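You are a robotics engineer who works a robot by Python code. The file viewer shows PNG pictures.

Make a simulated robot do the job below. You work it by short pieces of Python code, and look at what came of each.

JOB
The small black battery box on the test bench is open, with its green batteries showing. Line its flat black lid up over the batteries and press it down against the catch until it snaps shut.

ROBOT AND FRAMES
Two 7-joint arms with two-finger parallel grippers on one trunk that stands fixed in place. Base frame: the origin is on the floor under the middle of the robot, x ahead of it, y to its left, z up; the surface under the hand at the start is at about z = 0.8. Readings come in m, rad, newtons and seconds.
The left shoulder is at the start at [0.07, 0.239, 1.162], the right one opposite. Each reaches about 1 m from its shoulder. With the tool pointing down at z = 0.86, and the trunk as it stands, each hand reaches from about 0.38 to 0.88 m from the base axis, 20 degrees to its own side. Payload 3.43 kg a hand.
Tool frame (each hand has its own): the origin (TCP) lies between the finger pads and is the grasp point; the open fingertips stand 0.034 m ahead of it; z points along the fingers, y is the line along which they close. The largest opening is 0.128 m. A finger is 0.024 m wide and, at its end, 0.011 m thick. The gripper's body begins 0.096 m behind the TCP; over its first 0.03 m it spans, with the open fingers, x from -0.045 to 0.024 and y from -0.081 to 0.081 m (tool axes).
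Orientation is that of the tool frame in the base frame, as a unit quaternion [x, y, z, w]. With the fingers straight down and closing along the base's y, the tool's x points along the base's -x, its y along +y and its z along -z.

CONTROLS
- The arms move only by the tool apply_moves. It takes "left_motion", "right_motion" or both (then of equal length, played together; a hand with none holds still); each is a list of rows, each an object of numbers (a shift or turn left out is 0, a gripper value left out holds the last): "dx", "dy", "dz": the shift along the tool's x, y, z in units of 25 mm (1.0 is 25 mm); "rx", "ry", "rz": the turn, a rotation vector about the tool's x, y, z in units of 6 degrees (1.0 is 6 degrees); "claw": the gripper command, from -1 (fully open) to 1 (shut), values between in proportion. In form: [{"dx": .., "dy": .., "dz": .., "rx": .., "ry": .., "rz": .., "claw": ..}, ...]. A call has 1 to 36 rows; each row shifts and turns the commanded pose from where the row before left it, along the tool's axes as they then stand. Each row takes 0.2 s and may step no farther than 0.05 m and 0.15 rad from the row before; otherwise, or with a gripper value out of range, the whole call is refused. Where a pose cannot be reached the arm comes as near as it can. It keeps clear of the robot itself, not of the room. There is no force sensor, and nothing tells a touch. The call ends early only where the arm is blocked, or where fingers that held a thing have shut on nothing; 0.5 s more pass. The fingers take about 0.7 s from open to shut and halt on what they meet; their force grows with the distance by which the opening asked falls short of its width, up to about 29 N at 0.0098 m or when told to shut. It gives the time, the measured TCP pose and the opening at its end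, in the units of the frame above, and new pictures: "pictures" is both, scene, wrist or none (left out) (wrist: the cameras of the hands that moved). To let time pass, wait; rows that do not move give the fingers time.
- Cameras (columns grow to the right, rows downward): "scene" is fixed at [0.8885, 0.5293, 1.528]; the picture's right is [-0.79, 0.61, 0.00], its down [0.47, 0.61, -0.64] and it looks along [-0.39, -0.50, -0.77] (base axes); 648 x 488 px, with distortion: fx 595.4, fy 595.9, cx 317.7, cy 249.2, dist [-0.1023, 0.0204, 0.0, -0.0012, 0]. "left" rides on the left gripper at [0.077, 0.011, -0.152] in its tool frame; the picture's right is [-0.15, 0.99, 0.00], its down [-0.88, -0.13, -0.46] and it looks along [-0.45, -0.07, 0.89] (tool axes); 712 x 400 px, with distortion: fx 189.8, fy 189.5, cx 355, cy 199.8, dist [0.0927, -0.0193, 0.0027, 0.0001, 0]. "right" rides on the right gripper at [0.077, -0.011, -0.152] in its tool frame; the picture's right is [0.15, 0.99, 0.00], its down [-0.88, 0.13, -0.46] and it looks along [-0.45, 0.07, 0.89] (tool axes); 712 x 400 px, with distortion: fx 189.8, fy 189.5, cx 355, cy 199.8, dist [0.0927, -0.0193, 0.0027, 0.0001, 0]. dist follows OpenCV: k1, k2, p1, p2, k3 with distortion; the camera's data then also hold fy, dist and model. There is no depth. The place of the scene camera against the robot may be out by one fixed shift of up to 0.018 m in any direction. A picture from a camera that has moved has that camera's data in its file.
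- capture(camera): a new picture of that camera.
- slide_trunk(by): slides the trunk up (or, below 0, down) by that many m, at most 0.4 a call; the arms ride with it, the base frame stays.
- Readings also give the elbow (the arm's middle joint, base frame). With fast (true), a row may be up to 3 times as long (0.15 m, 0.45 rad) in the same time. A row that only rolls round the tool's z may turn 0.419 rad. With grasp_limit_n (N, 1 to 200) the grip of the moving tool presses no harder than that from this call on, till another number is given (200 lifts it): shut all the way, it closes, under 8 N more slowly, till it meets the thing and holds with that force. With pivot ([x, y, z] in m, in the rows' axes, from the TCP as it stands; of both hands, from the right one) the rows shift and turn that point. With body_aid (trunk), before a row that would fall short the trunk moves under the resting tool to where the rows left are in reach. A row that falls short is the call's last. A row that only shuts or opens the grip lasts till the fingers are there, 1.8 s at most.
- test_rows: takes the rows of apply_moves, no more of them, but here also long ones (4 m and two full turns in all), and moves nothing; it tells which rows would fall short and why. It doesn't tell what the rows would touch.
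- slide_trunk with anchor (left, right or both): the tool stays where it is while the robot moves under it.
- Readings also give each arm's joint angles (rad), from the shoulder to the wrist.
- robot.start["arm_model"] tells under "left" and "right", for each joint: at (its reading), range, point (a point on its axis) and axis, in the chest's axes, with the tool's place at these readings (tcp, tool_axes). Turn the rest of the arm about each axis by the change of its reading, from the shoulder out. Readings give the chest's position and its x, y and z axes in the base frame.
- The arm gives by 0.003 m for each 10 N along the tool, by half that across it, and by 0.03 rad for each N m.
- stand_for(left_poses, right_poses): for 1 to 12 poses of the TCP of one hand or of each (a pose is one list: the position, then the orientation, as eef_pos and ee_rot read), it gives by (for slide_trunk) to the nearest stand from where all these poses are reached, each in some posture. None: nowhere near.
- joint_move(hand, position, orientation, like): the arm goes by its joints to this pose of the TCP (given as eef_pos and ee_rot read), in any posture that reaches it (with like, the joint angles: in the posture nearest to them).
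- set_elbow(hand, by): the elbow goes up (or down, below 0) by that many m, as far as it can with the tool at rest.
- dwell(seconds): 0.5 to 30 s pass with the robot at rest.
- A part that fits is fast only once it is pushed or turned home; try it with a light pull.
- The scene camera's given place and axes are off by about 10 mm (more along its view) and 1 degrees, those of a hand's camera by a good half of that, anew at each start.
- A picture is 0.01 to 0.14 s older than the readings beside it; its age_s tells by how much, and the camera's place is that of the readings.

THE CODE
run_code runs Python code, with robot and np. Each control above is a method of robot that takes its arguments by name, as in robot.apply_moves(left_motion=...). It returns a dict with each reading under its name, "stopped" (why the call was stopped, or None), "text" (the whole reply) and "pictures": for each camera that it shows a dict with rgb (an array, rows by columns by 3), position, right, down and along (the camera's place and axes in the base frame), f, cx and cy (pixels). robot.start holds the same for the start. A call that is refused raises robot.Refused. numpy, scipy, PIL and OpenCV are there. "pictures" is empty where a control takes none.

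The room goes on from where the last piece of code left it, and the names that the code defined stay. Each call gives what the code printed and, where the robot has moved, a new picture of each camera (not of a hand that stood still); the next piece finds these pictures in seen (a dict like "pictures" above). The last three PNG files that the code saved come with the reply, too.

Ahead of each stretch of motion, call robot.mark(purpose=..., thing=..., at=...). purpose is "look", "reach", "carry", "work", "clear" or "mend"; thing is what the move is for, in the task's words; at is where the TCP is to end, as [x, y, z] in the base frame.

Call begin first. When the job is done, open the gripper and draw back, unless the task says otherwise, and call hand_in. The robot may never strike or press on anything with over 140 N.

Request:
begin()

```text
The code runs in /workdir/runs/start0.
time: 0.0
left_eef_pos: [0.4922, 0.4027, 1.0665]
left_ee_rot: [0.001, 1.0, 0.0, 0.0]
left_opening: 0.1279
left_joint angles: [1.459, 1.141, -1.002, 2.012, 1.733, -2.011, 0.894]
left_elbow: [0.2716, 0.6183, 1.1593]
right_eef_pos: [0.7253, -0.1799, 1.0953]
right_ee_rot: [0.0, 1.0, -0.001, 0.0]
right_opening: 0.128
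right_joint angles: [1.613, 0.377, -1.117, 1.171, 1.412, -2.014, 0.766]
right_elbow: [0.4774, -0.366, 1.1951]
trunk travel left (down, up): [-0.642, 0.298]
chest position: [0.0051, 0.0013, 1.1616]
chest axes: [[1.0, -0.0002, -0.0043], [0.0002, 1.0, -0.0011], [0.0043, 0.0011, 1.0]]
at 0 s; pictures: scene, right, left
```

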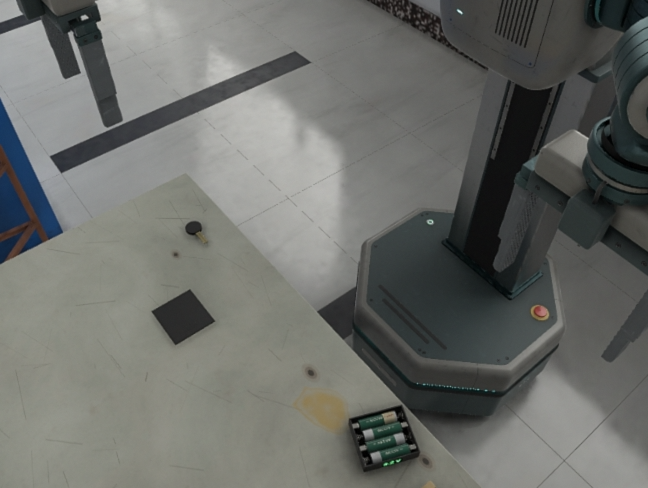

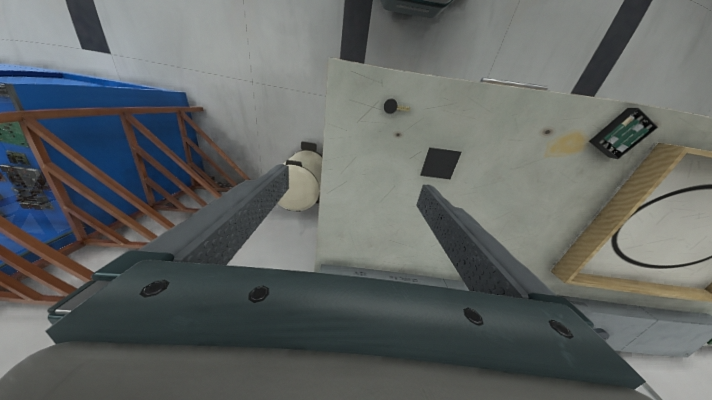

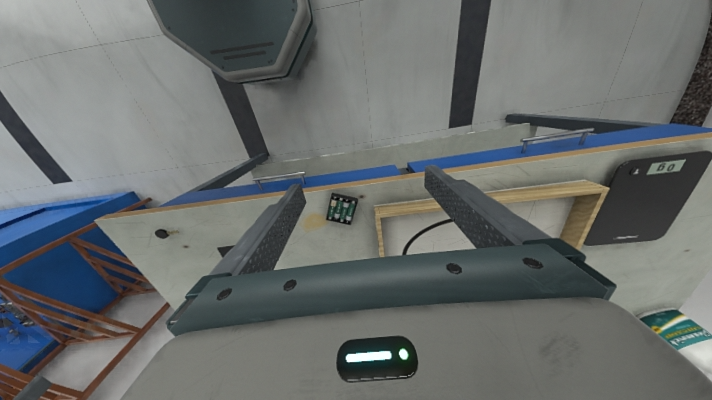

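```python
import cv2, json
from PIL import Image
print(robot.start.keys())
P=robot.start['pictures']
for k,v in P.items():
    print(k,{a:(b if a!='rgb' else b.shape) for a,b in v.items()})
print(robot.start['arm_model'])
def crop(img,x0,y0,x1,y1,s,name):
    c=img[y0:y1,x0:x1]
    c=cv2.resize(c,None,fx=s,fy=s,interpolation=cv2.INTER_CUBIC)
    Image.fromarray(c).save(name)
crop(P['scene']['rgb'],330,385,450,488,8,'a.png')
crop(P['scene']['rgb'],135,270,235,360,9,'b.png')
crop(P['right']['rgb'],570,90,680,180,8,'c.png')
```

```text
dict_keys(['stopped', 'text', 'time', 'left_eef_pos', 'left_ee_rot', 'left_opening', 'left_joint angles', 'left_elbow', 'right_eef_pos', 'right_ee_rot', 'right_opening', 'right_joint angles', 'right_elbow', 'trunk travel left (down, up)', 'chest position', 'chest axes', 'pictures', 'arm_model'])
scene {'position': array([0.8885, 0.5293, 1.528 ]), 'right': array([-0.7905,  0.6124,  0.    ]), 'down': array([ 0.4721,  0.6094, -0.637 ]), 'along': array([-0.3901, -0.5036, -0.7708]), 'f': 595.4, 'cx': 317.7, 'cy': 249.2, 'fy': 595.9, 'dist': array([-0.1023,  0.0204,  0.    , -0.0012,  0.    ]), 'model': 'radial', 'age_s': 0.041, 'rgb': (488, 648, 3)}
right {'position': array([ 0.6493, -0.1906,  1.2463]), 'right': array([-0.1462,  0.9893, -0.0017]), 'down': array([0.8802, 0.1309, 0.4563]), 'along': array([ 0.4516,  0.0652, -0.8899]), 'f': 189.8, 'cx': 355.0, 'cy': 199.8, 'fy': 189.5, 'dist': array([ 0.0927, -0.0193,  0.0027,  0.0001,  0.    ]), 'model': 'radial', 'age_s': 0.047, 'rgb': (400, 712, 3)}
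left {'position': array([0.4175, 0.414 , 1.2189]), 'right': array([1.474e-01, 9.891e-01, 1.000e-04]), 'down': array([ 0.8801, -0.1312,  0.4562]), 'along': array([ 0.4513, -0.0671, -0.8899]), 'f': 189.8, 'cx': 355.0, 'cy': 199.8, 'fy': 189.5, 'dist': array([ 0.0927, -0.0193,  0.0027,  0.0001,  0.    ]), 'model': 'radial', 'age_s': 0.025, 'rgb': (400, 712, 3)}
{'left': {'at': [1.4584, 1.14057, -1.00147, 2.01219, 1.73364, -2.0101, 0.89326], 'range': [[-1.15192, 2.96706], [-0.40143, 2.56563], [-2.56563, 2.56563], [0.03491, 2.51327], [-2.86234, 2.86234], [-2.00713, 2.00713], [-3.00197, 3.00197]], 'point': [[0.065, 0.162, 0.0008], [0.065, 0.2382, 0.0009], [0.1183, 0.355, -0.0048], [0.2694, 0.6161, -0.0032], [0.3537, 0.5619, 0.048], [0.4827, 0.4002, 0.146], [0.4832, 0.4003, 0.091]], 'axis': [[0.0, -1.0, -0.0011], [0.1079, -0.0011, 0.9942], [-0.4146, -0.9089, 0.044], [0.3961, -0.2238, -0.8905], [-0.5636, 0.7064, -0.4282], [-0.7795, -0.6264, -0.0073], [-0.0078, -0.002, 1.0]], 'slides': [False, False, False, False, False, False, False], 'tcp': [0.4846, 0.4007, -0.09], 'tool_axes': [[-1.0, 0.0007, -0.0078], [0.0007, 1.0, 0.002], [0.0078, 0.002, -1.0]]}, 'right': {'at': [1.61303, 0.37699, -1.11753, 1.17094, 1.41232, -2.01446, 0.76655], 'range': [[-1.15192, 2.96706], [-0.40143, 2.56563], [-2.56563, 2.56563], [0.03491, 2.51327], [-2.86234, 2.86234], [-2.00713, 2.00713], [-3.00197, 3.00197]], 'point': [[0.065, -0.1646, 0.0005], [0.065, -0.2407, 0.0004], [0.1844, -0.288, 0.0059], [0.473, -0.3712, 0.0335], [0.5667, -0.3254, 0.0759], [0.7149, -0.1821, 0.1754], [0.7153, -0.182, 0.1204]], 'axis': [[0.0, -1.0, -0.0011], [0.0465, 0.0011, -0.9989], [0.9288, -0.3682, 0.0428], [-0.2028, -0.4082, 0.8901], [0.6472, 0.6262, 0.4347], [0.6936, -0.7204, 0.005], [0.0078, 0.0006, -1.0]], 'slides': [False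, False, False, False, False, False, False], 'tcp': [0.7167, -0.1819, -0.0606], 'tool_axes': [[-1.0, 0.0, -0.0078], [0.0, 1.0, 0.0006], [0.0078, 0.0006, -1.0]]}}
at 0 s; pictures: a.png, b.png, c.png
```

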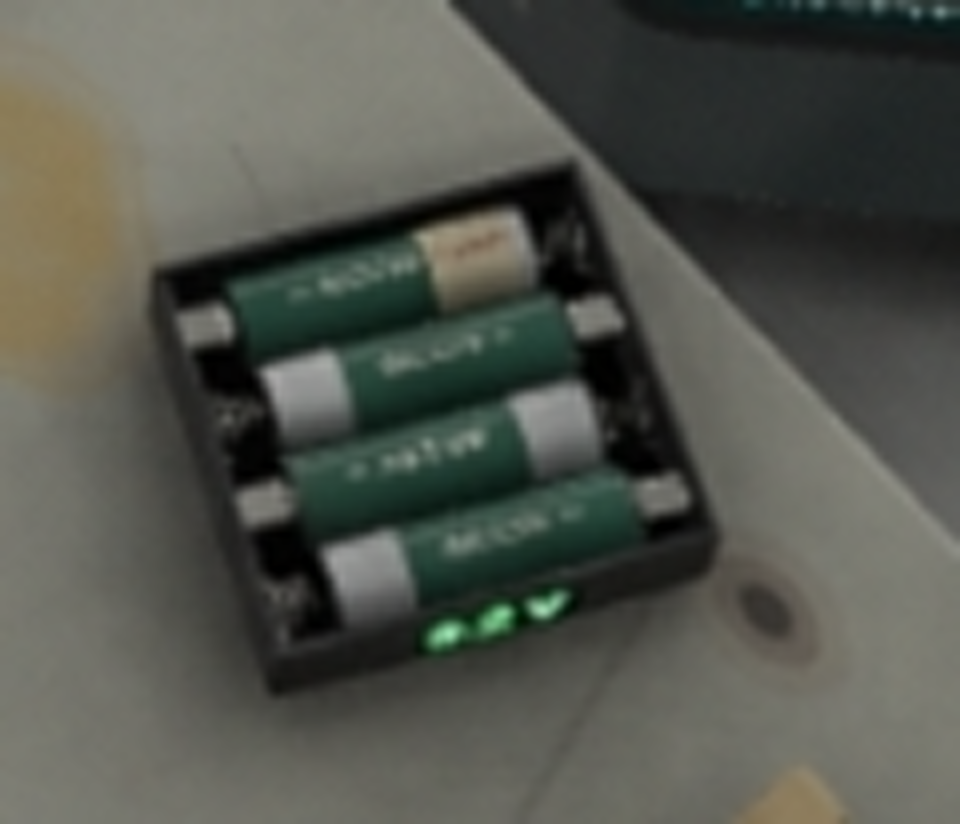

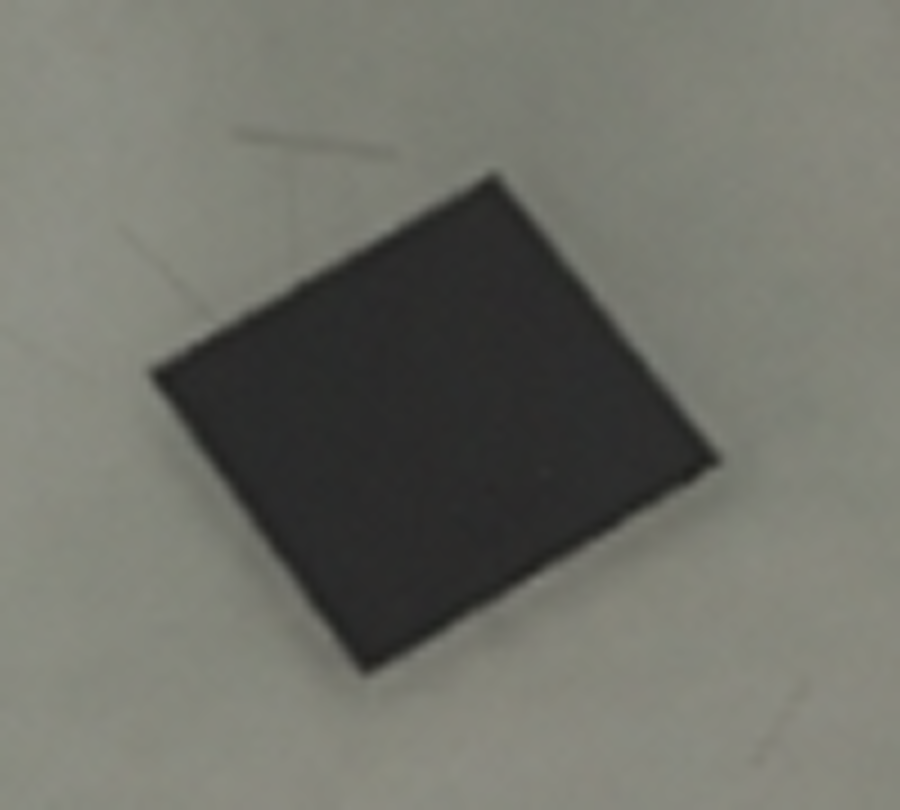

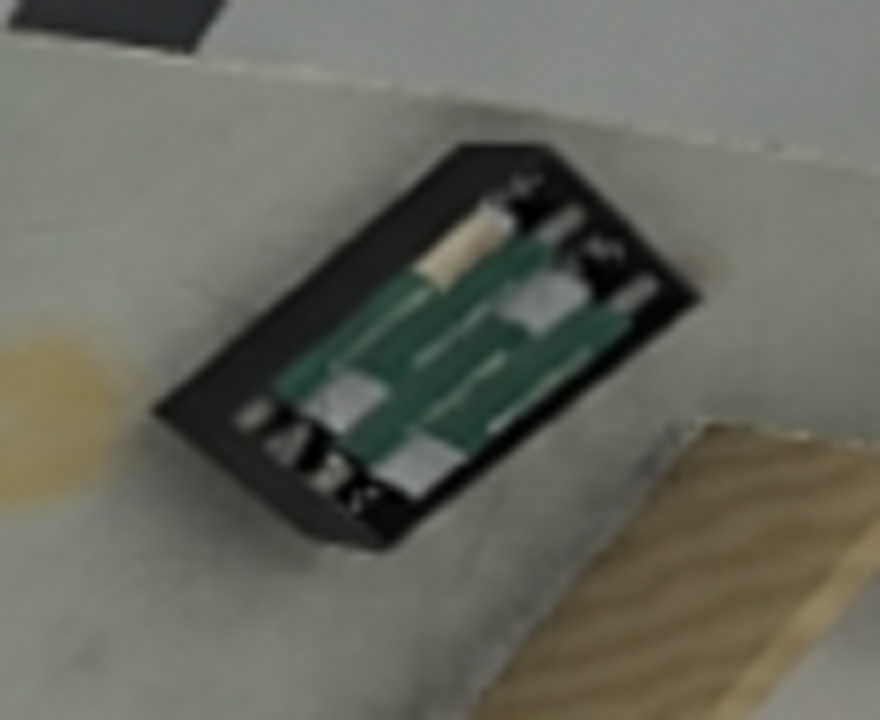

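```python
from scipy.spatial.transform import Rotation as Rot
def K(c): return np.array([[c['f'],0,c['cx']],[0,c['fy'],c['cy']],[0,0,1.]])
def Rc(c): return np.stack([c['right'],c['down'],c['along']],1)
def ray(c,uv):
    uv=np.array(uv,float).reshape(-1,1,2)
    n=cv2.undistortPointsIter(uv,K(c),np.array(c['dist'],float),None,None,(cv2.TERM_CRITERIA_COUNT|cv2.TERM_CRITERIA_EPS,100,1e-10)).reshape(-1,2)
    d=np.c_[n,np.ones(len(n))]@Rc(c).T
    return d/np.linalg.norm(d,axis=1,keepdims=True)
def onz(c,uv,z):
    d=ray(c,uv); p=np.array(c['position'])
    return p+d*((z-p[2])/d[:,2:3])
def proj(c,X):
    X=(np.array(X,float).reshape(-1,3)-c['position'])@Rc(c)
    return cv2.projectPoints(X,np.zeros(3),np.zeros(3),K(c),np.array(c['dist'],float))[0].reshape(-1,2)
def tri(cs,uvs):
    A=np.zeros((3,3));b=np.zeros(3)
    for c,uv in zip(cs,uvs):
        d=ray(c,uv)[0];M=np.eye(3)-np.outer(d,d);A+=M;b+=M@c['position']
    X=np.linalg.solve(A,b)
    return X,[float(np.linalg.norm(np.cross(X-c['position'],ray(c,uv)[0]))) for c,uv in zip(cs,uvs)]
def avg(cam,n=8):
    ims=[]
    for i in range(n):
        r=robot.capture(camera=cam); c=r['pictures'][cam]; ims.append(c['rgb'].astype(float))
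    c=dict(c); c['f32']=np.mean(ims,0); c['rgb']=np.clip(c['f32']+.5,0,255).astype(np.uint8); c['r']=r
    return c
S0=avg('scene');R0=avg('right');L0=avg('left')
print(S0['r']['text'])
def crop(img,x0,y0,x1,y1,s,name,g=1.0):
    c=img[y0:y1,x0:x1].astype(np.float32)
    c=cv2.resize(c,None,fx=s,fy=s,interpolation=cv2.INTER_CUBIC)
    c=(255*(np.clip(c,0,255)/255)**g).astype(np.uint8)
    Image.fromarray(c).save(name)
crop(S0['f32'],330,385,450,488,8,'a.png',.55)
crop(S0['f32'],135,270,235,360,9,'b.png',.55)
crop(L0['f32'],305,175,385,245,12,'c.png',.55)
```

```text
taken
at 0 s; pictures: a.png, b.png, c.png
```

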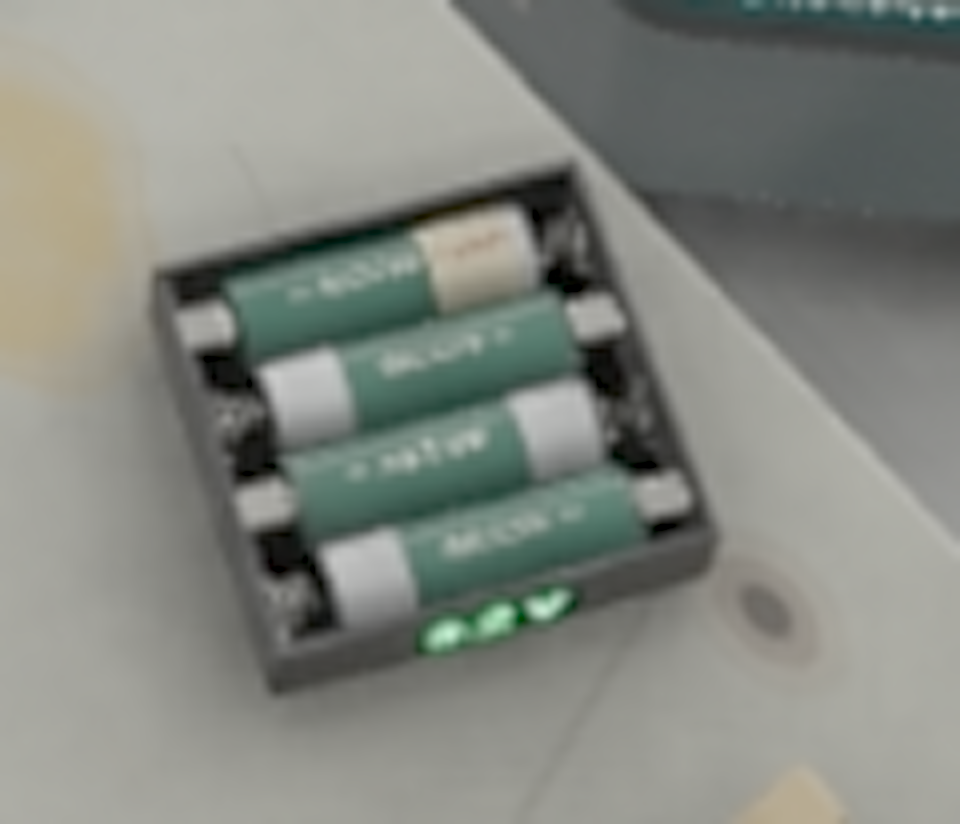

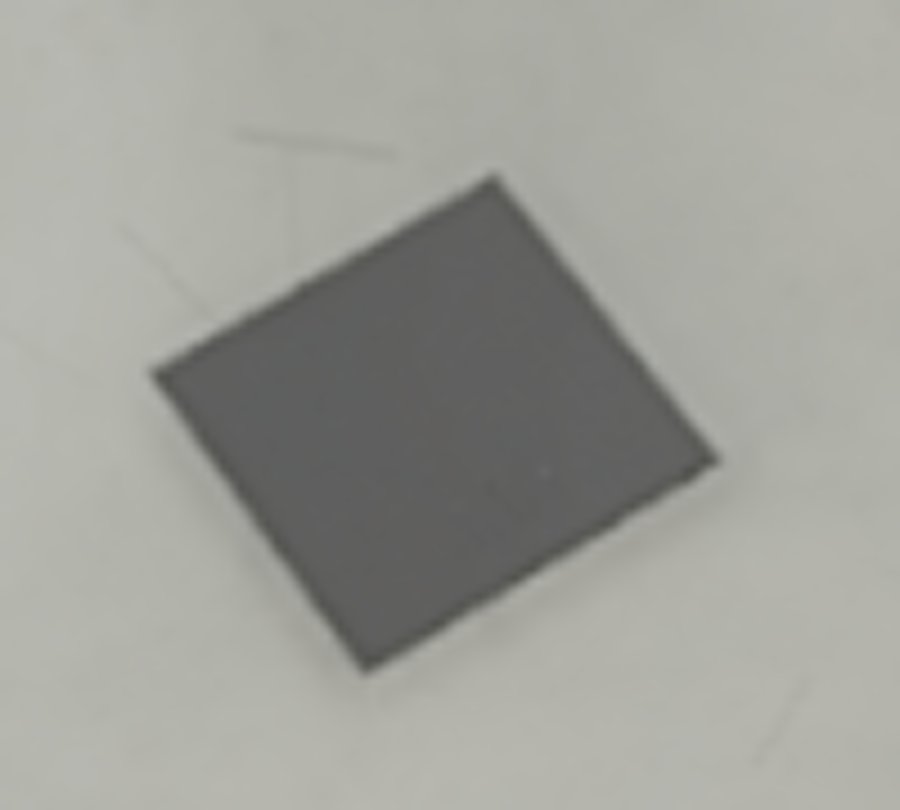

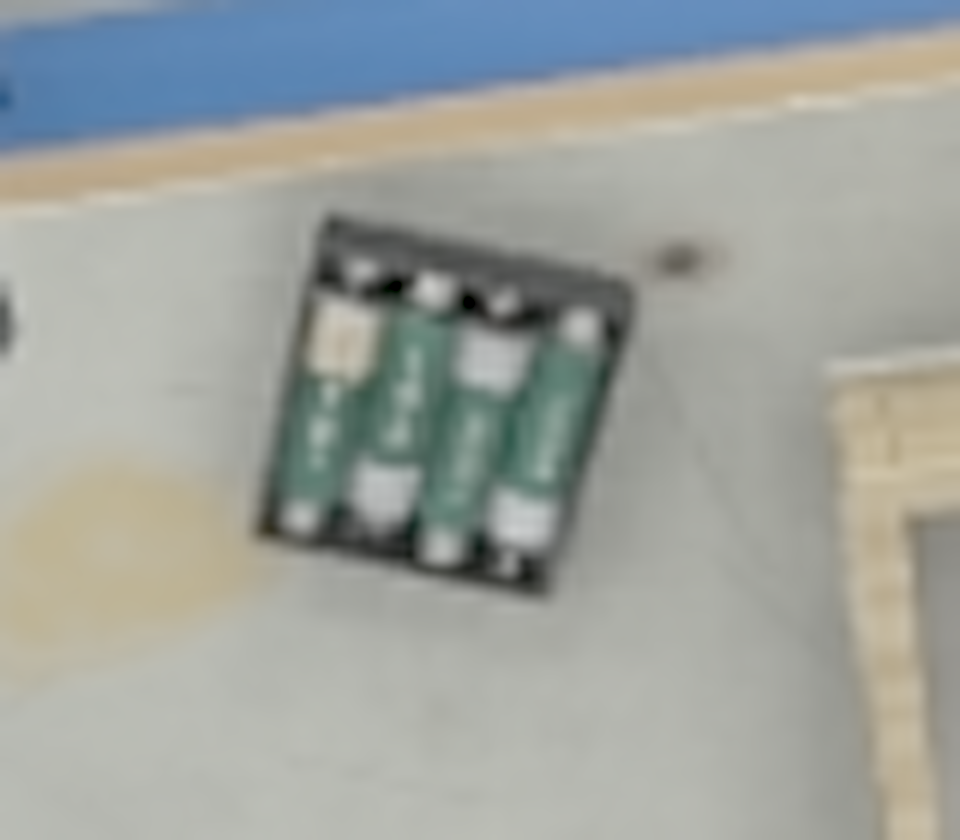

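```python
def cp(x0,y0,s,pts): return np.array([[x0+(x+.5)/s-.5,y0+(y+.5)/s-.5] for x,y in pts])
lidS=cp(135,270,9,[(150,372),(496,171),(722,462),(364,678)])
boxS=cp(330,385,8,[(153,268),(577,159),(720,530),(277,655)])
boxSb=cp(330,385,8,[(713,570),(274,695)])
for z in (.79,.8,.81,.82):
    for nm,q in(('lid',lidS),('box',boxS)):
        X=onz(S0,q,z);print(nm,z,X.mean(0).round(4),np.linalg.norm(X-np.roll(X,-1,0),axis=1).round(4),[round(np.degrees(np.arctan2(*(X[(i+1)%4]-X[i])[[1,0]])),1) for i in range(4)])
crop(R0['f32'],405,135,475,195,12,'a.png',.55)
crop(R0['f32'],370,85,430,150,12,'b.png',.55)
crop(L0['f32'],145,215,245,275,10,'c.png',.55)
def spot(c,u,v,r=5):
    g=c['f32'].mean(2); w=g[v-r:v+r+1,u-r:u+r+1]; bg=np.median(np.r_[w[0],w[-1],w[:,0],w[:,-1]]); d=np.clip(bg-w,0,None); d=np.clip(d-.5*d.max(),0,None)
    yy,xx=np.mgrid[v-r:v+r+1,u-r:u+r+1]; return np.array([(d*xx).sum(),(d*yy).sum()])/d.sum()
sp={'A':[(S0,spot(S0,175,254)),(R0,spot(R0,398,134)),(L0,spot(L0,186,247,4))],
'B':[(S0,spot(S0,310,372,7)),(R0,spot(R0,547,131))],
'C':[(S0,spot(S0,426,461)),(L0,spot(L0,361,196,3))]}
for k,v in sp.items():
    print(k,[x[1].round(2) for x in v],tri([x[0] for x in v],[x[1] for x in v]))
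    for c,uv in v: print('   ',onz(c,uv,.8).round(4))
```

```text
lid 0.79 [0.7513 0.0258 0.79  ] [0.0667 0.0736 0.0668 0.0731] [np.float64(-179.6), np.float64(89.9), np.float64(-0.0), np.float64(-90.2)]
box 0.79 [0.6375 0.3443 0.79  ] [0.0738 0.0664 0.0741 0.067 ] [np.float64(157.1), np.float64(67.6), np.float64(-22.5), np.float64(-112.6)]
lid 0.8 [0.7531 0.0326 0.8   ] [0.0658 0.0726 0.0659 0.0721] [np.float64(-179.6), np.float64(89.9), np.float64(-0.0), np.float64(-90.2)]
box 0.8 [0.6409 0.3468 0.8   ] [0.0728 0.0655 0.0731 0.0661] [np.float64(157.1), np.float64(67.6), np.float64(-22.5), np.float64(-112.6)]
lid 0.81 [0.755  0.0394 0.81  ] [0.0649 0.0716 0.065  0.0711] [np.float64(-179.6), np.float64(89.9), np.float64(-0.0), np.float64(-90.2)]
box 0.81 [0.6443 0.3493 0.81  ] [0.0718 0.0646 0.0721 0.0652] [np.float64(157.1), np.float64(67.6), np.float64(-22.5), np.float64(-112.6)]
lid 0.82 [0.7568 0.0462 0.82  ] [0.064  0.0706 0.0641 0.0701] [np.float64(-179.6), np.float64(89.9), np.float64(-0.0), np.float64(-90.2)]
box 0.82 [0.6477 0.3518 0.82  ] [0.0708 0.0637 0.0711 0.0643] [np.float64(157.1), np.float64(67.6), np.float64(-22.5), np.float64(-112.6)]
A [array([175.28, 254.12]), array([397.55, 134.32]), array([185.51, 246.31])] (array([ 0.70193064, -0.08602895,  0.79321177]), [0.0030431552691621757, 0.0015037726947710317, 0.0028667376408099635])
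    [[ 0.7045 -0.0765  0.8   ]]
    [[ 0.6999 -0.0885  0.8   ]]
    [[ 0.6998 -0.0822  0.8   ]]
B [array([310.43, 372.45]), array([547.06, 131.6 ])] (array([0.65801254, 0.21848628, 0.79723002]), [0.0019803775029016537, 0.0019803775029015526])
    [[0.6609 0.2194 0.8   ]]
    [[0.6561 0.2168 0.8   ]]
C [array([425.08, 460.77]), array([361.05, 196.36])] (array([0.62289802, 0.40147386, 0.79834858]), [0.0030657959699795967, 0.003065795969979634])
    [[0.6232 0.4048 0.8   ]]
    [[0.6227 0.3985 0.8   ]]
at 0 s; pictures: a.png, b.png, c.png
```

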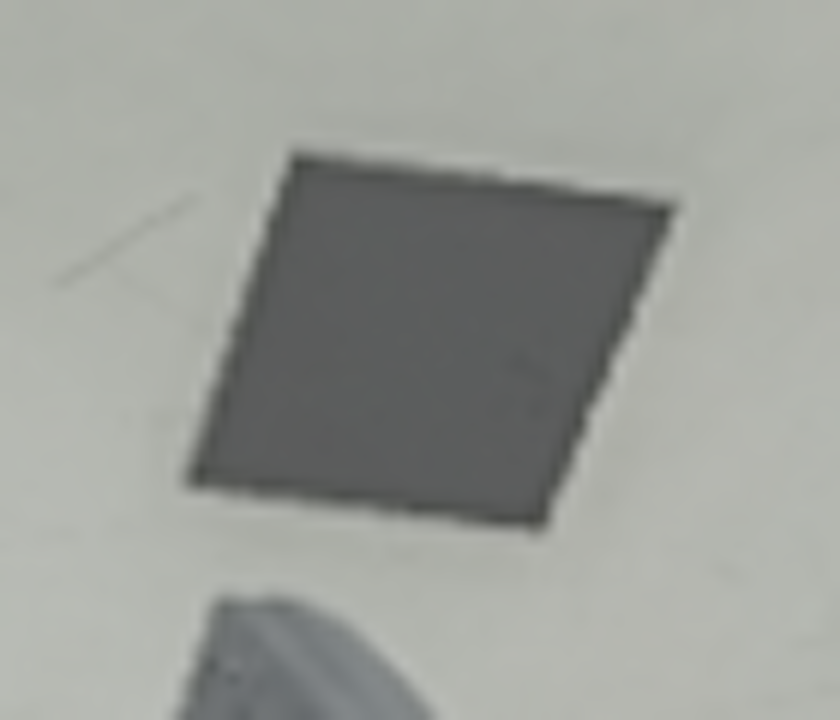

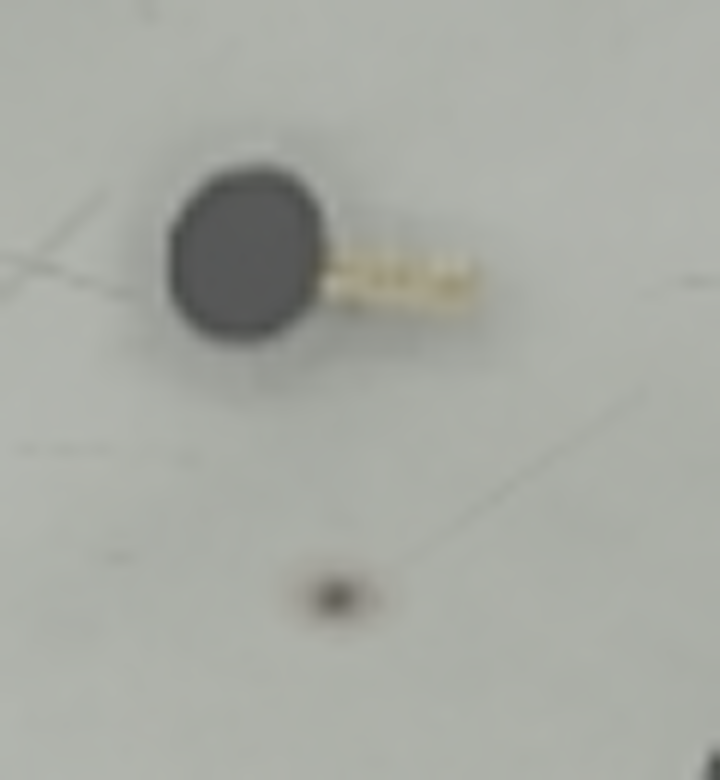

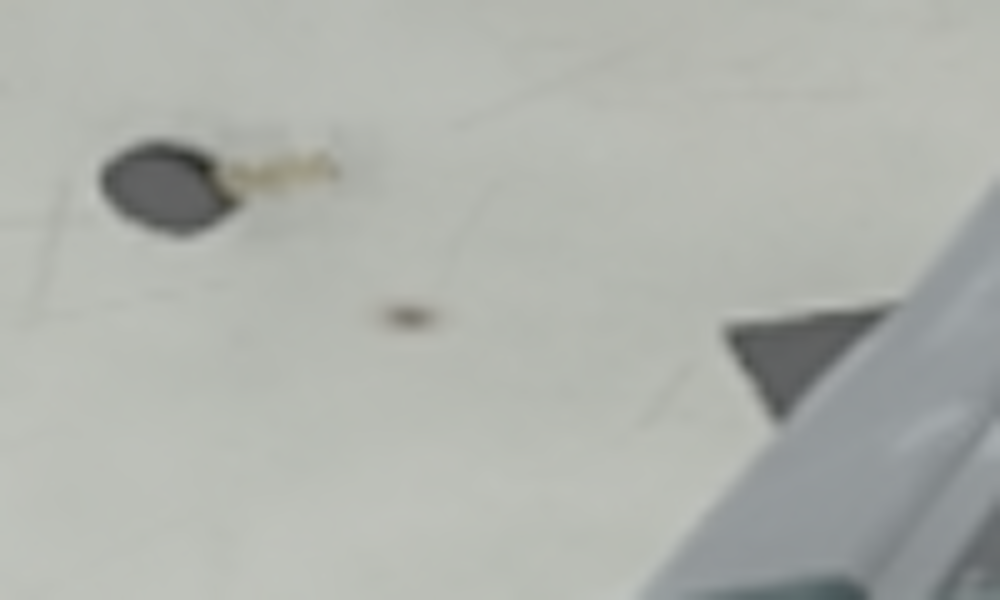

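```python
lidR=cp(405,135,12,[(292,149),(682,203),(545,533),(182,487)])
for z in (.797,.803):
    X=onz(R0,lidR,z);print(z,X.round(4),X.mean(0).round(4),np.linalg.norm(X-np.roll(X,-1,0),axis=1).round(4),[round(np.degrees(np.arctan2(*(X[(i+1)%4]-X[i])[[1,0]])),1) for i in range(4)])
RD=Rot.from_quat([0,1,0,0])
def yawR(d): return Rot.from_euler('z',d,degrees=True)*RD
def claw(o): return float(np.clip(1-2*o/0.128,-1,1))
def rows_from(p0,r0,poses,claws=None):
    rows=[];p=np.array(p0,float);r=r0
    for i,(q,s) in enumerate(poses):
        d=r.inv().apply(np.array(q)-p)/0.025; w=np.degrees((r.inv()*s).as_rotvec())/6
        row=dict(dx=d[0],dy=d[1],dz=d[2],rx=w[0],ry=w[1],rz=w[2]); row={k:float(v) for k,v in row.items()}
        if claws is not None and claws[i] is not None: row['claw']=float(claws[i])
        rows.append(row);p=np.array(q,float);r=s
    return rows
def ease(n):
    t=np.arange(1,n+1)/n; return t*t*(3-2*t)
def path(p0,r0,p1,r1,n,ctrl=None):
    p0=np.array(p0,float);p1=np.array(p1,float);w=(r1*r0.inv()).as_rotvec();out=[]
    pts=[p0]+[np.array(c,float) for c in (ctrl or [])]+[p1]
    for s in ease(n):
        q=pts
        while len(q)>1: q=[(1-s)*a+s*b for a,b in zip(q[:-1],q[1:])]
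        out.append((q[0],Rot.from_rotvec(w*s)*r0))
    return out
st=robot.start
cur_p=np.array(st['left_eef_pos']);cur_r=Rot.from_quat(st['left_ee_rot'])
poses=[([.751,.028,.93],yawR(0)),([.751,.028,.833],yawR(0)),([.751,.028,.88],yawR(0)),([.645,.347,.88],yawR(67.4)),([.645,.347,.85],yawR(67.4)),([.645,.347,.98],yawR(67.4))]
print(robot.test_rows(left_motion=rows_from(cur_p,cur_r,poses))['text'])
```

```text
0.797 [[ 0.7175 -0.0104  0.797 ]
 [ 0.7178  0.0649  0.797 ]
 [ 0.7853  0.0653  0.797 ]
 [ 0.7859 -0.0099  0.797 ]] [0.7516 0.0275 0.797 ] [0.0753 0.0676 0.0752 0.0684] [np.float64(89.8), np.float64(0.3), np.float64(-89.6), np.float64(-179.6)]
0.803 [[ 0.7166 -0.0128  0.803 ]
 [ 0.7169  0.0615  0.803 ]
 [ 0.7835  0.0619  0.803 ]
 [ 0.7841 -0.0123  0.803 ]] [0.7503 0.0246 0.803 ] [0.0743 0.0667 0.0742 0.0675] [np.float64(89.8), np.float64(0.3), np.float64(-89.6), np.float64(-179.6)]
every row is in reach
at 0 s; pictures: scene
```

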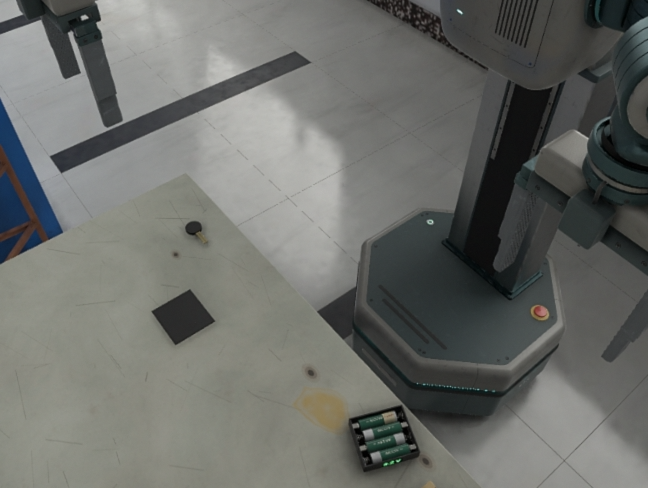

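```python
log=[]
def go(p1,r1,n,ctrl=None,op=None,op0=None,**kw):
    global cur_p,cur_r,last
    ps=path(cur_p,cur_r,p1,r1,n,ctrl)
    cl=None
    if op is not None:
        cl=[claw(op)]*n if op0 is None else [claw(op0+(op-op0)*(i+1)/n) for i in range(n)]
    last=robot.apply_moves(left_motion=rows_from(cur_p,cur_r,ps,cl),**kw)
    cur_p=np.array(p1,float);cur_r=r1
    rep(last); return last
def rep(r):
    e=(Rot.from_quat(r['left_ee_rot'])*cur_r.inv()).as_rotvec()
    print('stopped',r['stopped'],'t',r['time'],'pos',r['left_eef_pos'],'err mm',((np.array(r['left_eef_pos'])-cur_p)*1e3).round(1),'rot err deg',np.degrees(e).round(2),'open',r['left_opening'],'q',r['left_joint angles'],'chest',r['chest position'])
robot.mark(purpose='reach',thing='flat black lid',at=[.751,.027,.915])
go([.751,.027,.915],yawR(0),17,ctrl=[[.735,.05,1.03]],op=.10)
S1=avg('scene');R1=avg('right');L1=avg('left');st1=last
print(last['text'])
```

```text
Traceback (most recent call last):
  File "code5", line 16, in <module>
    go([.751,.027,.915],yawR(0),17,ctrl=[[.735,.05,1.03]],op=.10)
    ~~^^^^^^^^^^^^^^^^^^^^^^^^^^^^^^^^^^^^^^^^^^^^^^^^^^^^^^^^^^^
  File "code5", line 9, in go
    last=robot.apply_moves(left_motion=rows_from(cur_p,cur_r,ps,cl),**kw)
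Refused: row 6 steps farther than a row can; nothing moved
at 0 s; pictures: scene
```

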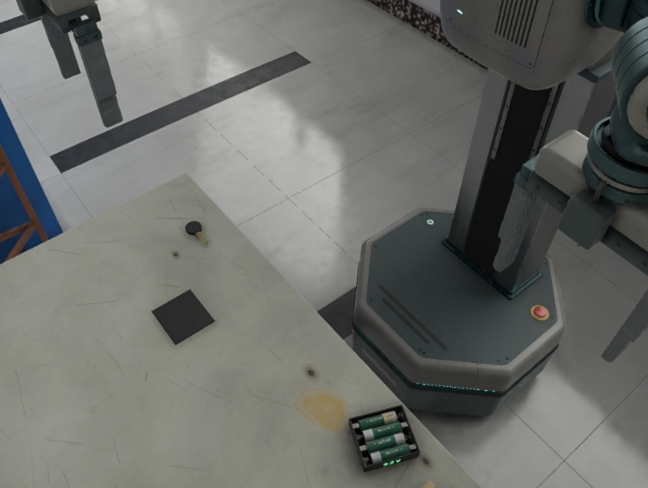

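```python
def path(p0,r0,p1,r1,n,ctrl=None):
    p0=np.array(p0,float);p1=np.array(p1,float);w=(r1*r0.inv()).as_rotvec()
    q=[p0]+[np.array(c,float) for c in (ctrl or [])]+[p1]
    t=np.linspace(0,1,400)[:,None]
    while len(q)>1: q=[(1-t)*a+t*b for a,b in zip(q[:-1],q[1:])]
    C=q[0];L=np.r_[0,np.cumsum(np.linalg.norm(np.diff(C,axis=0),axis=1)+1e-12)];L/=L[-1]
    return [(np.array([np.interp(s,L,C[:,k]) for k in range(3)]),Rot.from_rotvec(w*s)*r0) for s in ease(n)]
robot.mark(purpose='reach',thing='flat black lid',at=[.751,.027,.915])
go([.751,.027,.915],yawR(0),17,ctrl=[[.725,.065,1.02]],op=.10)
S1=avg('scene');R1=avg('right');L1=avg('left');st1=last
print(last['text'])
```

```text
stopped None t 4.7 pos [0.7529, 0.0272, 0.9159] err mm [1.9 0.2 0.9] rot err deg [ 0.    0.11 -0.11] open 0.1001 q [1.538, 0.117, -1.515, 0.96, 1.511, -1.592, 0.841] chest [0.0068, -0.0009, 1.1619]
time: 4.7
left_eef_pos: [0.7529, 0.0272, 0.9159]
left_ee_rot: [0.001, 1.0, 0.0, -0.001]
left_opening: 0.1001
left_joint angles: [1.538, 0.117, -1.515, 0.96, 1.511, -1.592, 0.841]
left_elbow: [0.5018, 0.2586, 1.148]
right_eef_pos: [0.7264, -0.1809, 1.0963]
right_ee_rot: [0.0, 1.0, -0.001, -0.001]
right_opening: 0.128
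right_joint angles: [1.616, 0.379, -1.121, 1.175, 1.417, -2.014, 0.77]
right_elbow: [0.4781, -0.3704, 1.1957]
left joints allow a turn about the tool's z of: [3.84, -2.094]
trunk travel left (down, up): [-0.642, 0.298]
chest position: [0.0068, -0.0009, 1.1619]
chest axes: [[1.0, 0.0, -0.0054], [0.0, 1.0, 0.0005], [0.0054, -0.0005, 1.0]]
at 5 s; pictures: scene, left
```

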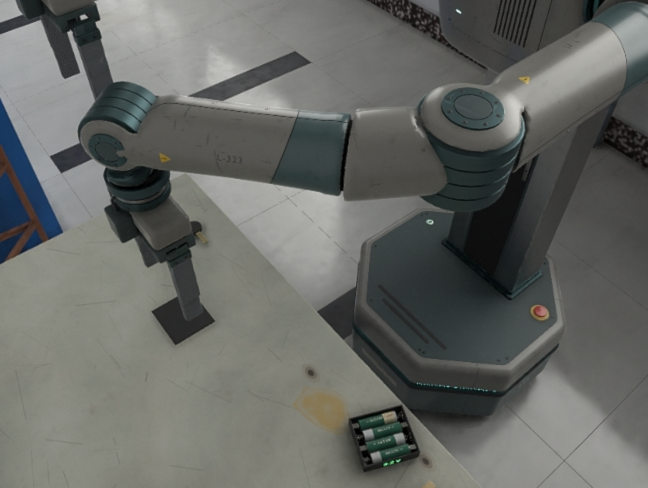

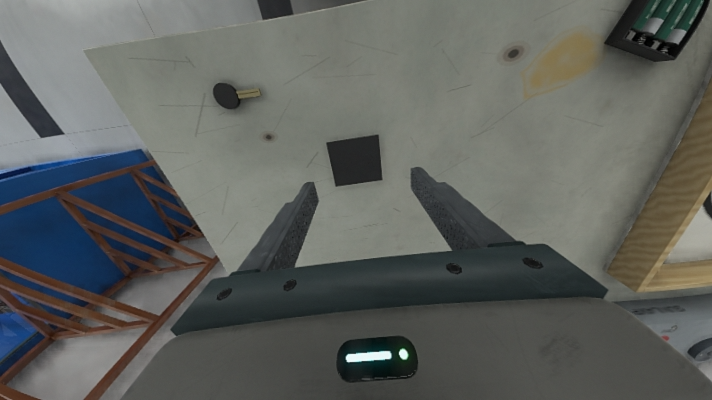

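```python
crop(L1['f32'],285,120,445,220,7,'a.png',.55)
crop(L1['f32'],592,0,712,80,9,'b.png',.5)
crop(R1['f32'],330,40,712,260,3,'c.png',.7)
print({k:v for k,v in L1.items() if k in('position','right','down','along')})
```

```text
{'position': array([0.6771, 0.0386, 1.0682]), 'right': array([1.467e-01, 9.891e-01, 5.000e-04]), 'down': array([ 0.8806, -0.1308,  0.4554]), 'along': array([ 0.4506, -0.0664, -0.8903])}
at 5 s; pictures: a.png, b.png, c.png
```

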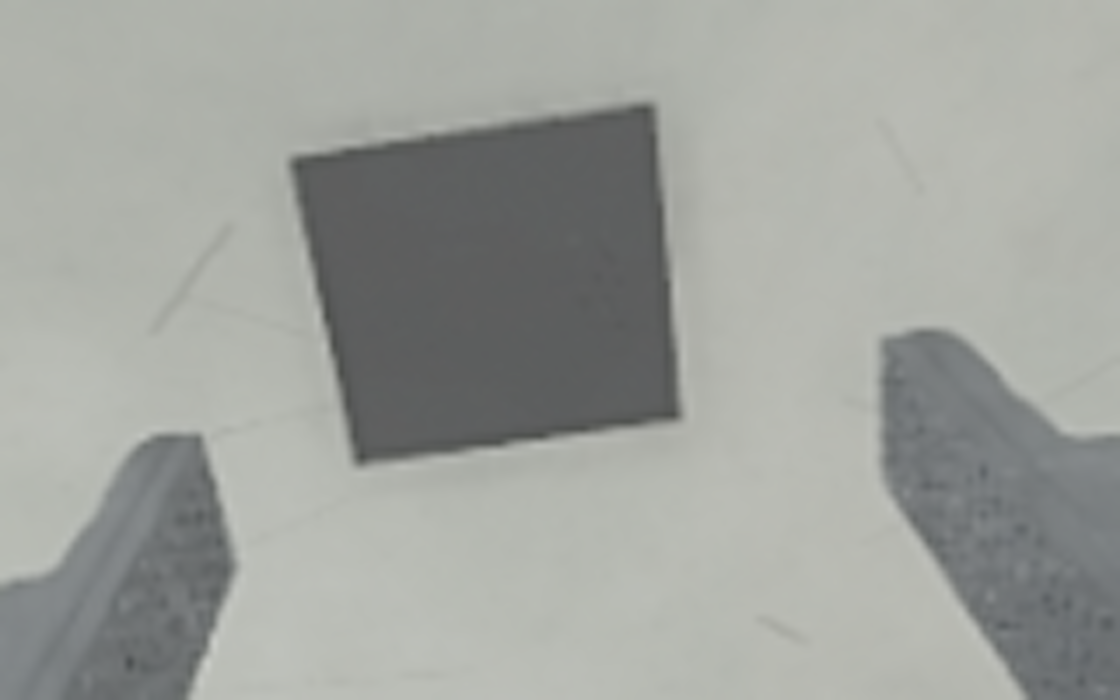

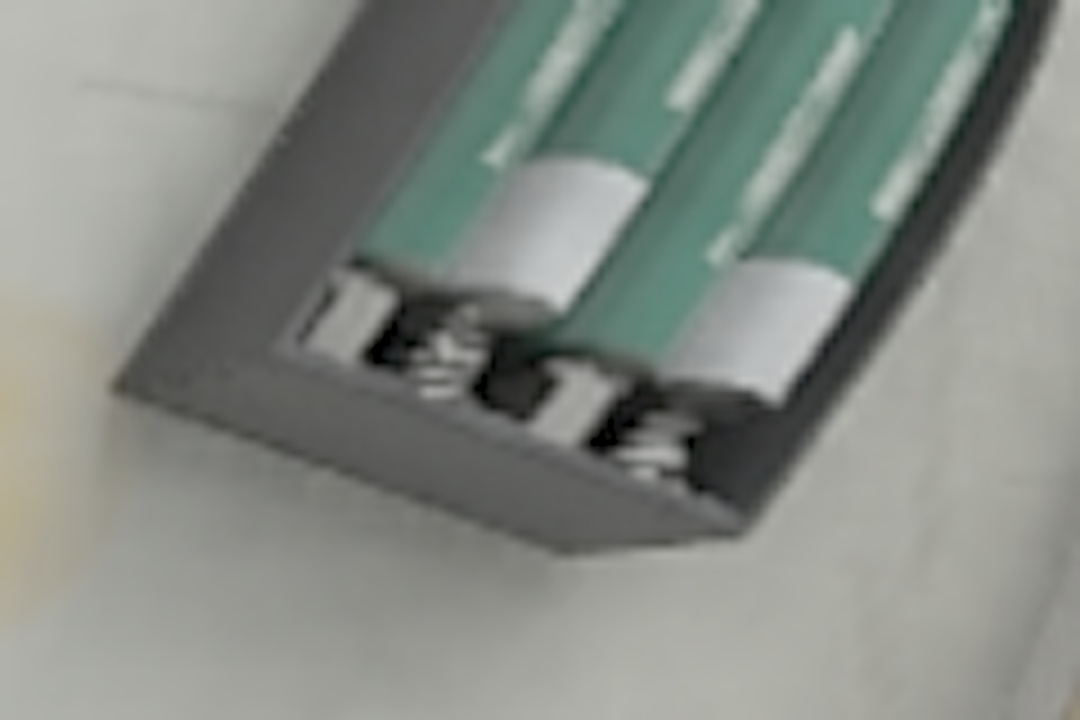

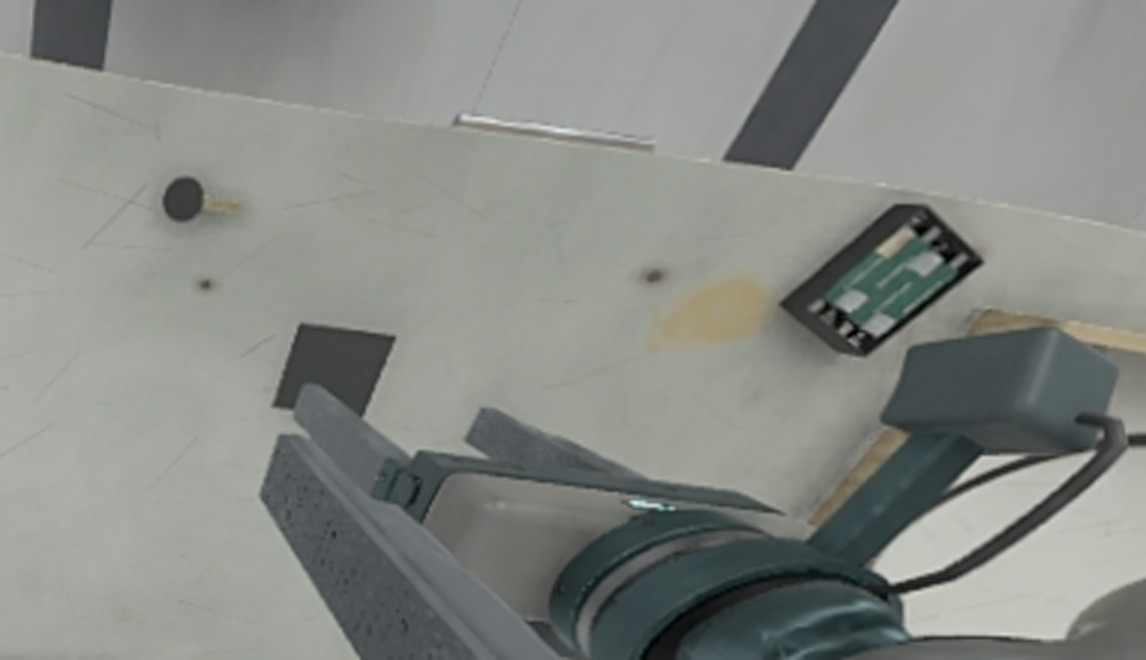

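```python
def rect(c,z,x0=.58,x1=1.0,y0=-.25,y1=.46,res=.0007):
    xs=np.arange(x0,x1,res);ys=np.arange(y0,y1,res)
    X,Y=np.meshgrid(xs,ys,indexing='ij')
    W=np.c_[X.ravel(),Y.ravel(),np.full(X.size,z)]
    Q=(W-c['position'])@Rc(c); uv=projn(c,Q)
    bad=(Q[:,2]<.01)|(np.hypot(Q[:,0],Q[:,1])/np.abs(Q[:,2])>2.1)
    uv[bad]=-100
    m=uv.reshape(*X.shape,2).astype(np.float32)
    return cv2.remap(c['f32'].astype(np.float32),m[...,0],m[...,1],cv2.INTER_CUBIC),xs,ys
def projn(c,Q):
    x=Q[:,0]/Q[:,2];y=Q[:,1]/Q[:,2];r2=x*x+y*y;k1,k2,p1,p2,k3=c['dist']
    f=1+k1*r2+k2*r2*r2
    xd=x*f+2*p1*x*y+p2*(r2+2*x*x);yd=y*f+p1*(r2+2*y*y)+2*p2*x*y
    return np.c_[c['f']*xd+c['cx'],c['fy']*yd+c['cy']]
def proj(c,X): return projn(c,(np.array(X,float).reshape(-1,3)-c['position'])@Rc(c))
def hp(im):
    g=im.mean(2); return cv2.GaussianBlur(g,(0,0),1.2)/(cv2.GaussianBlur(g,(0,0),7)+5)
for nm,c in (('a',S0),('b',R0),('c',L1)):
    im,xs,ys=rect(c,.798); h=hp(im); Image.fromarray(np.clip(128+(h-np.median(h[im.mean(2)>80]))*2000,0,255).astype(np.uint8)).save(nm+'.png')
```

```text
at 5 s; pictures: a.png, b.png, c.png
```

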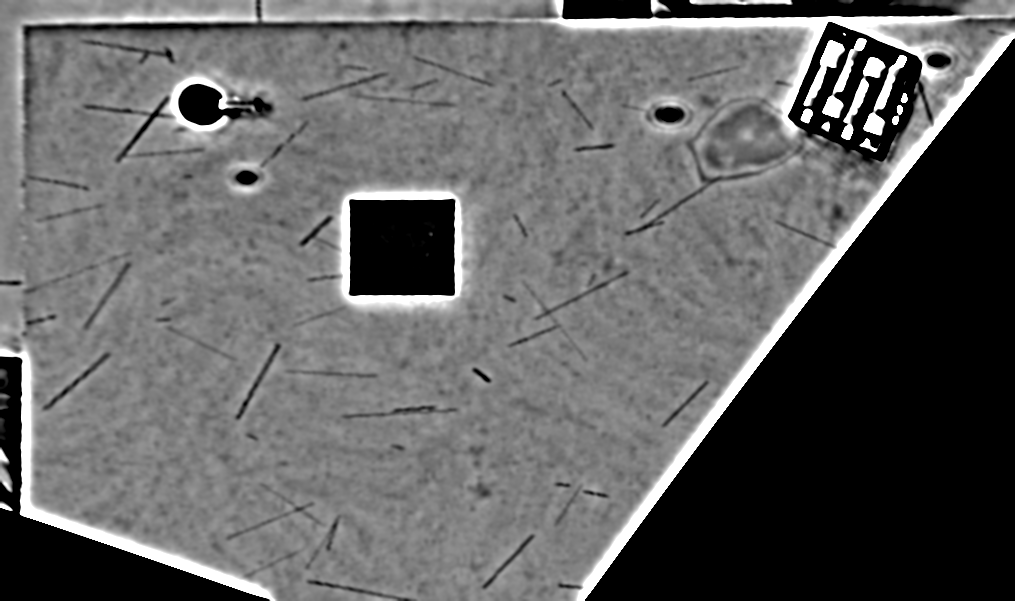

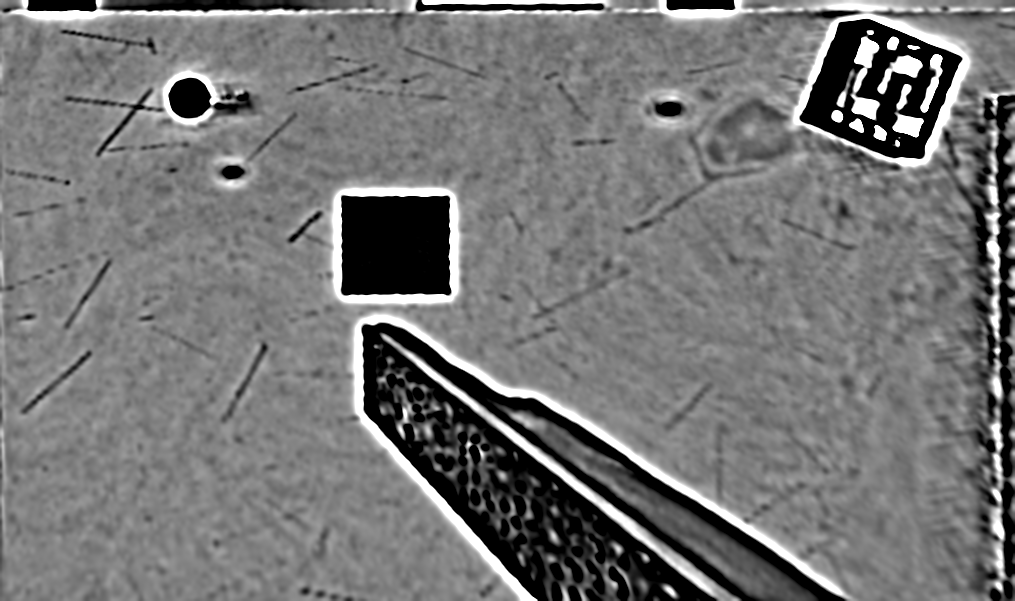

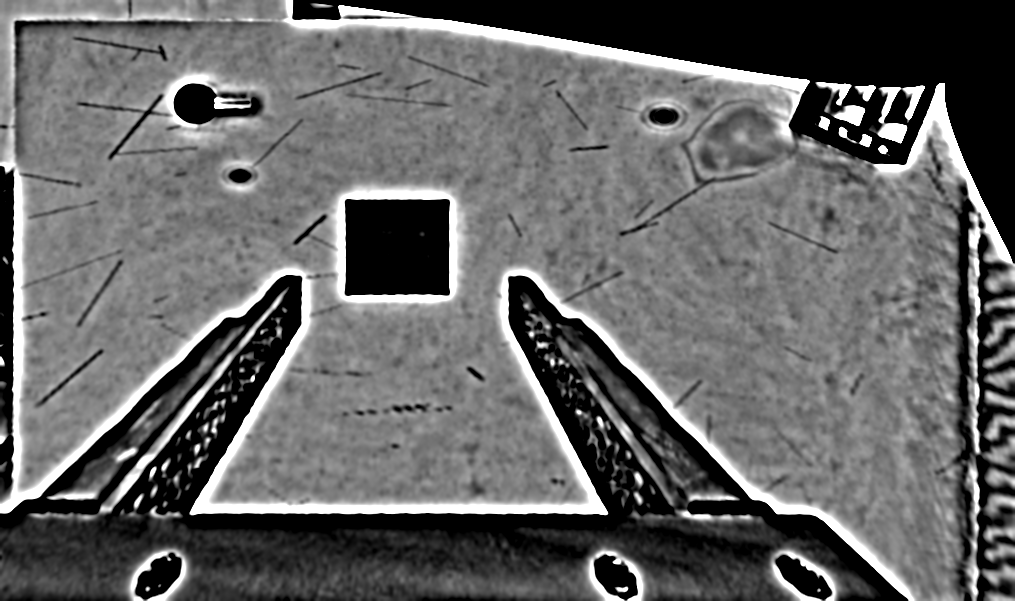

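```python
from scipy.optimize import least_squares
def tool(st,h='left'): return np.array(st[h+'_eef_pos']),Rot.from_quat(st[h+'_ee_rot'])
tipL1=cp(285,120,7,[(201,434),(238,567),(880,338),(882,470)])
p,r=tool(st1)
def intool(c,st,uv,z):
    p,r=tool(st); o=r.inv().apply(c['position']-p); d=r.inv().apply(ray(c,uv)); return o+d*((z-o[2])/d[:,2:3])
print(intool(L1,st1,tipL1,.034).round(4))
for c,s in((L0,robot.start),(L1,st1)):
    p,r=tool(s);print(r.inv().apply(c['position']-p).round(5),(r.inv().as_matrix()@Rc(c)).round(4))
crop(L0['f32'],280,150,450,220,7,'a.png',.55)
crop(S1['f32'],135,240,235,360,8,'b.png',.55)
crop(R1['f32'],405,140,525,220,9,'c.png',.55)
p,r=tool(st1)
T=np.array([[.012,-.05,.034],[-.012,-.05,.034],[.012,.05,.034],[-.012,.05,.034]])
print((proj(S1,p+r.apply(T))-[135,240]+.5)*8,(proj(R1,p+r.apply(T))-[405,140]+.5)*9)
```

```text
[[ 0.009  -0.0425  0.034 ]
 [-0.0137 -0.0423  0.034 ]
 [ 0.0092  0.0578  0.034 ]
 [-0.0116  0.0579  0.034 ]]
[ 0.07472  0.01115 -0.1524 ] [[-1.454e-01 -8.804e-01 -4.514e-01]
 [ 9.894e-01 -1.294e-01 -6.620e-02]
 [-1.000e-04 -4.562e-01  8.899e-01]]
[ 0.07613  0.01125 -0.15215] [[-1.447e-01 -8.799e-01 -4.525e-01]
 [ 9.894e-01 -1.290e-01 -6.550e-02]
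 [-8.000e-04 -4.572e-01  8.894e-01]]
[[209.07930976 108.0181836 ]
 [ 87.70207941 173.33077348]
 [495.42901171 479.87266626]
 [368.81412392 553.5236664 ]] [[259.37690575 252.75758895]
 [222.29923467 355.49915251]
 [717.38959993 313.63763419]
 [666.21390978 414.78681101]]
at 5 s; pictures: a.png, b.png, c.png
```

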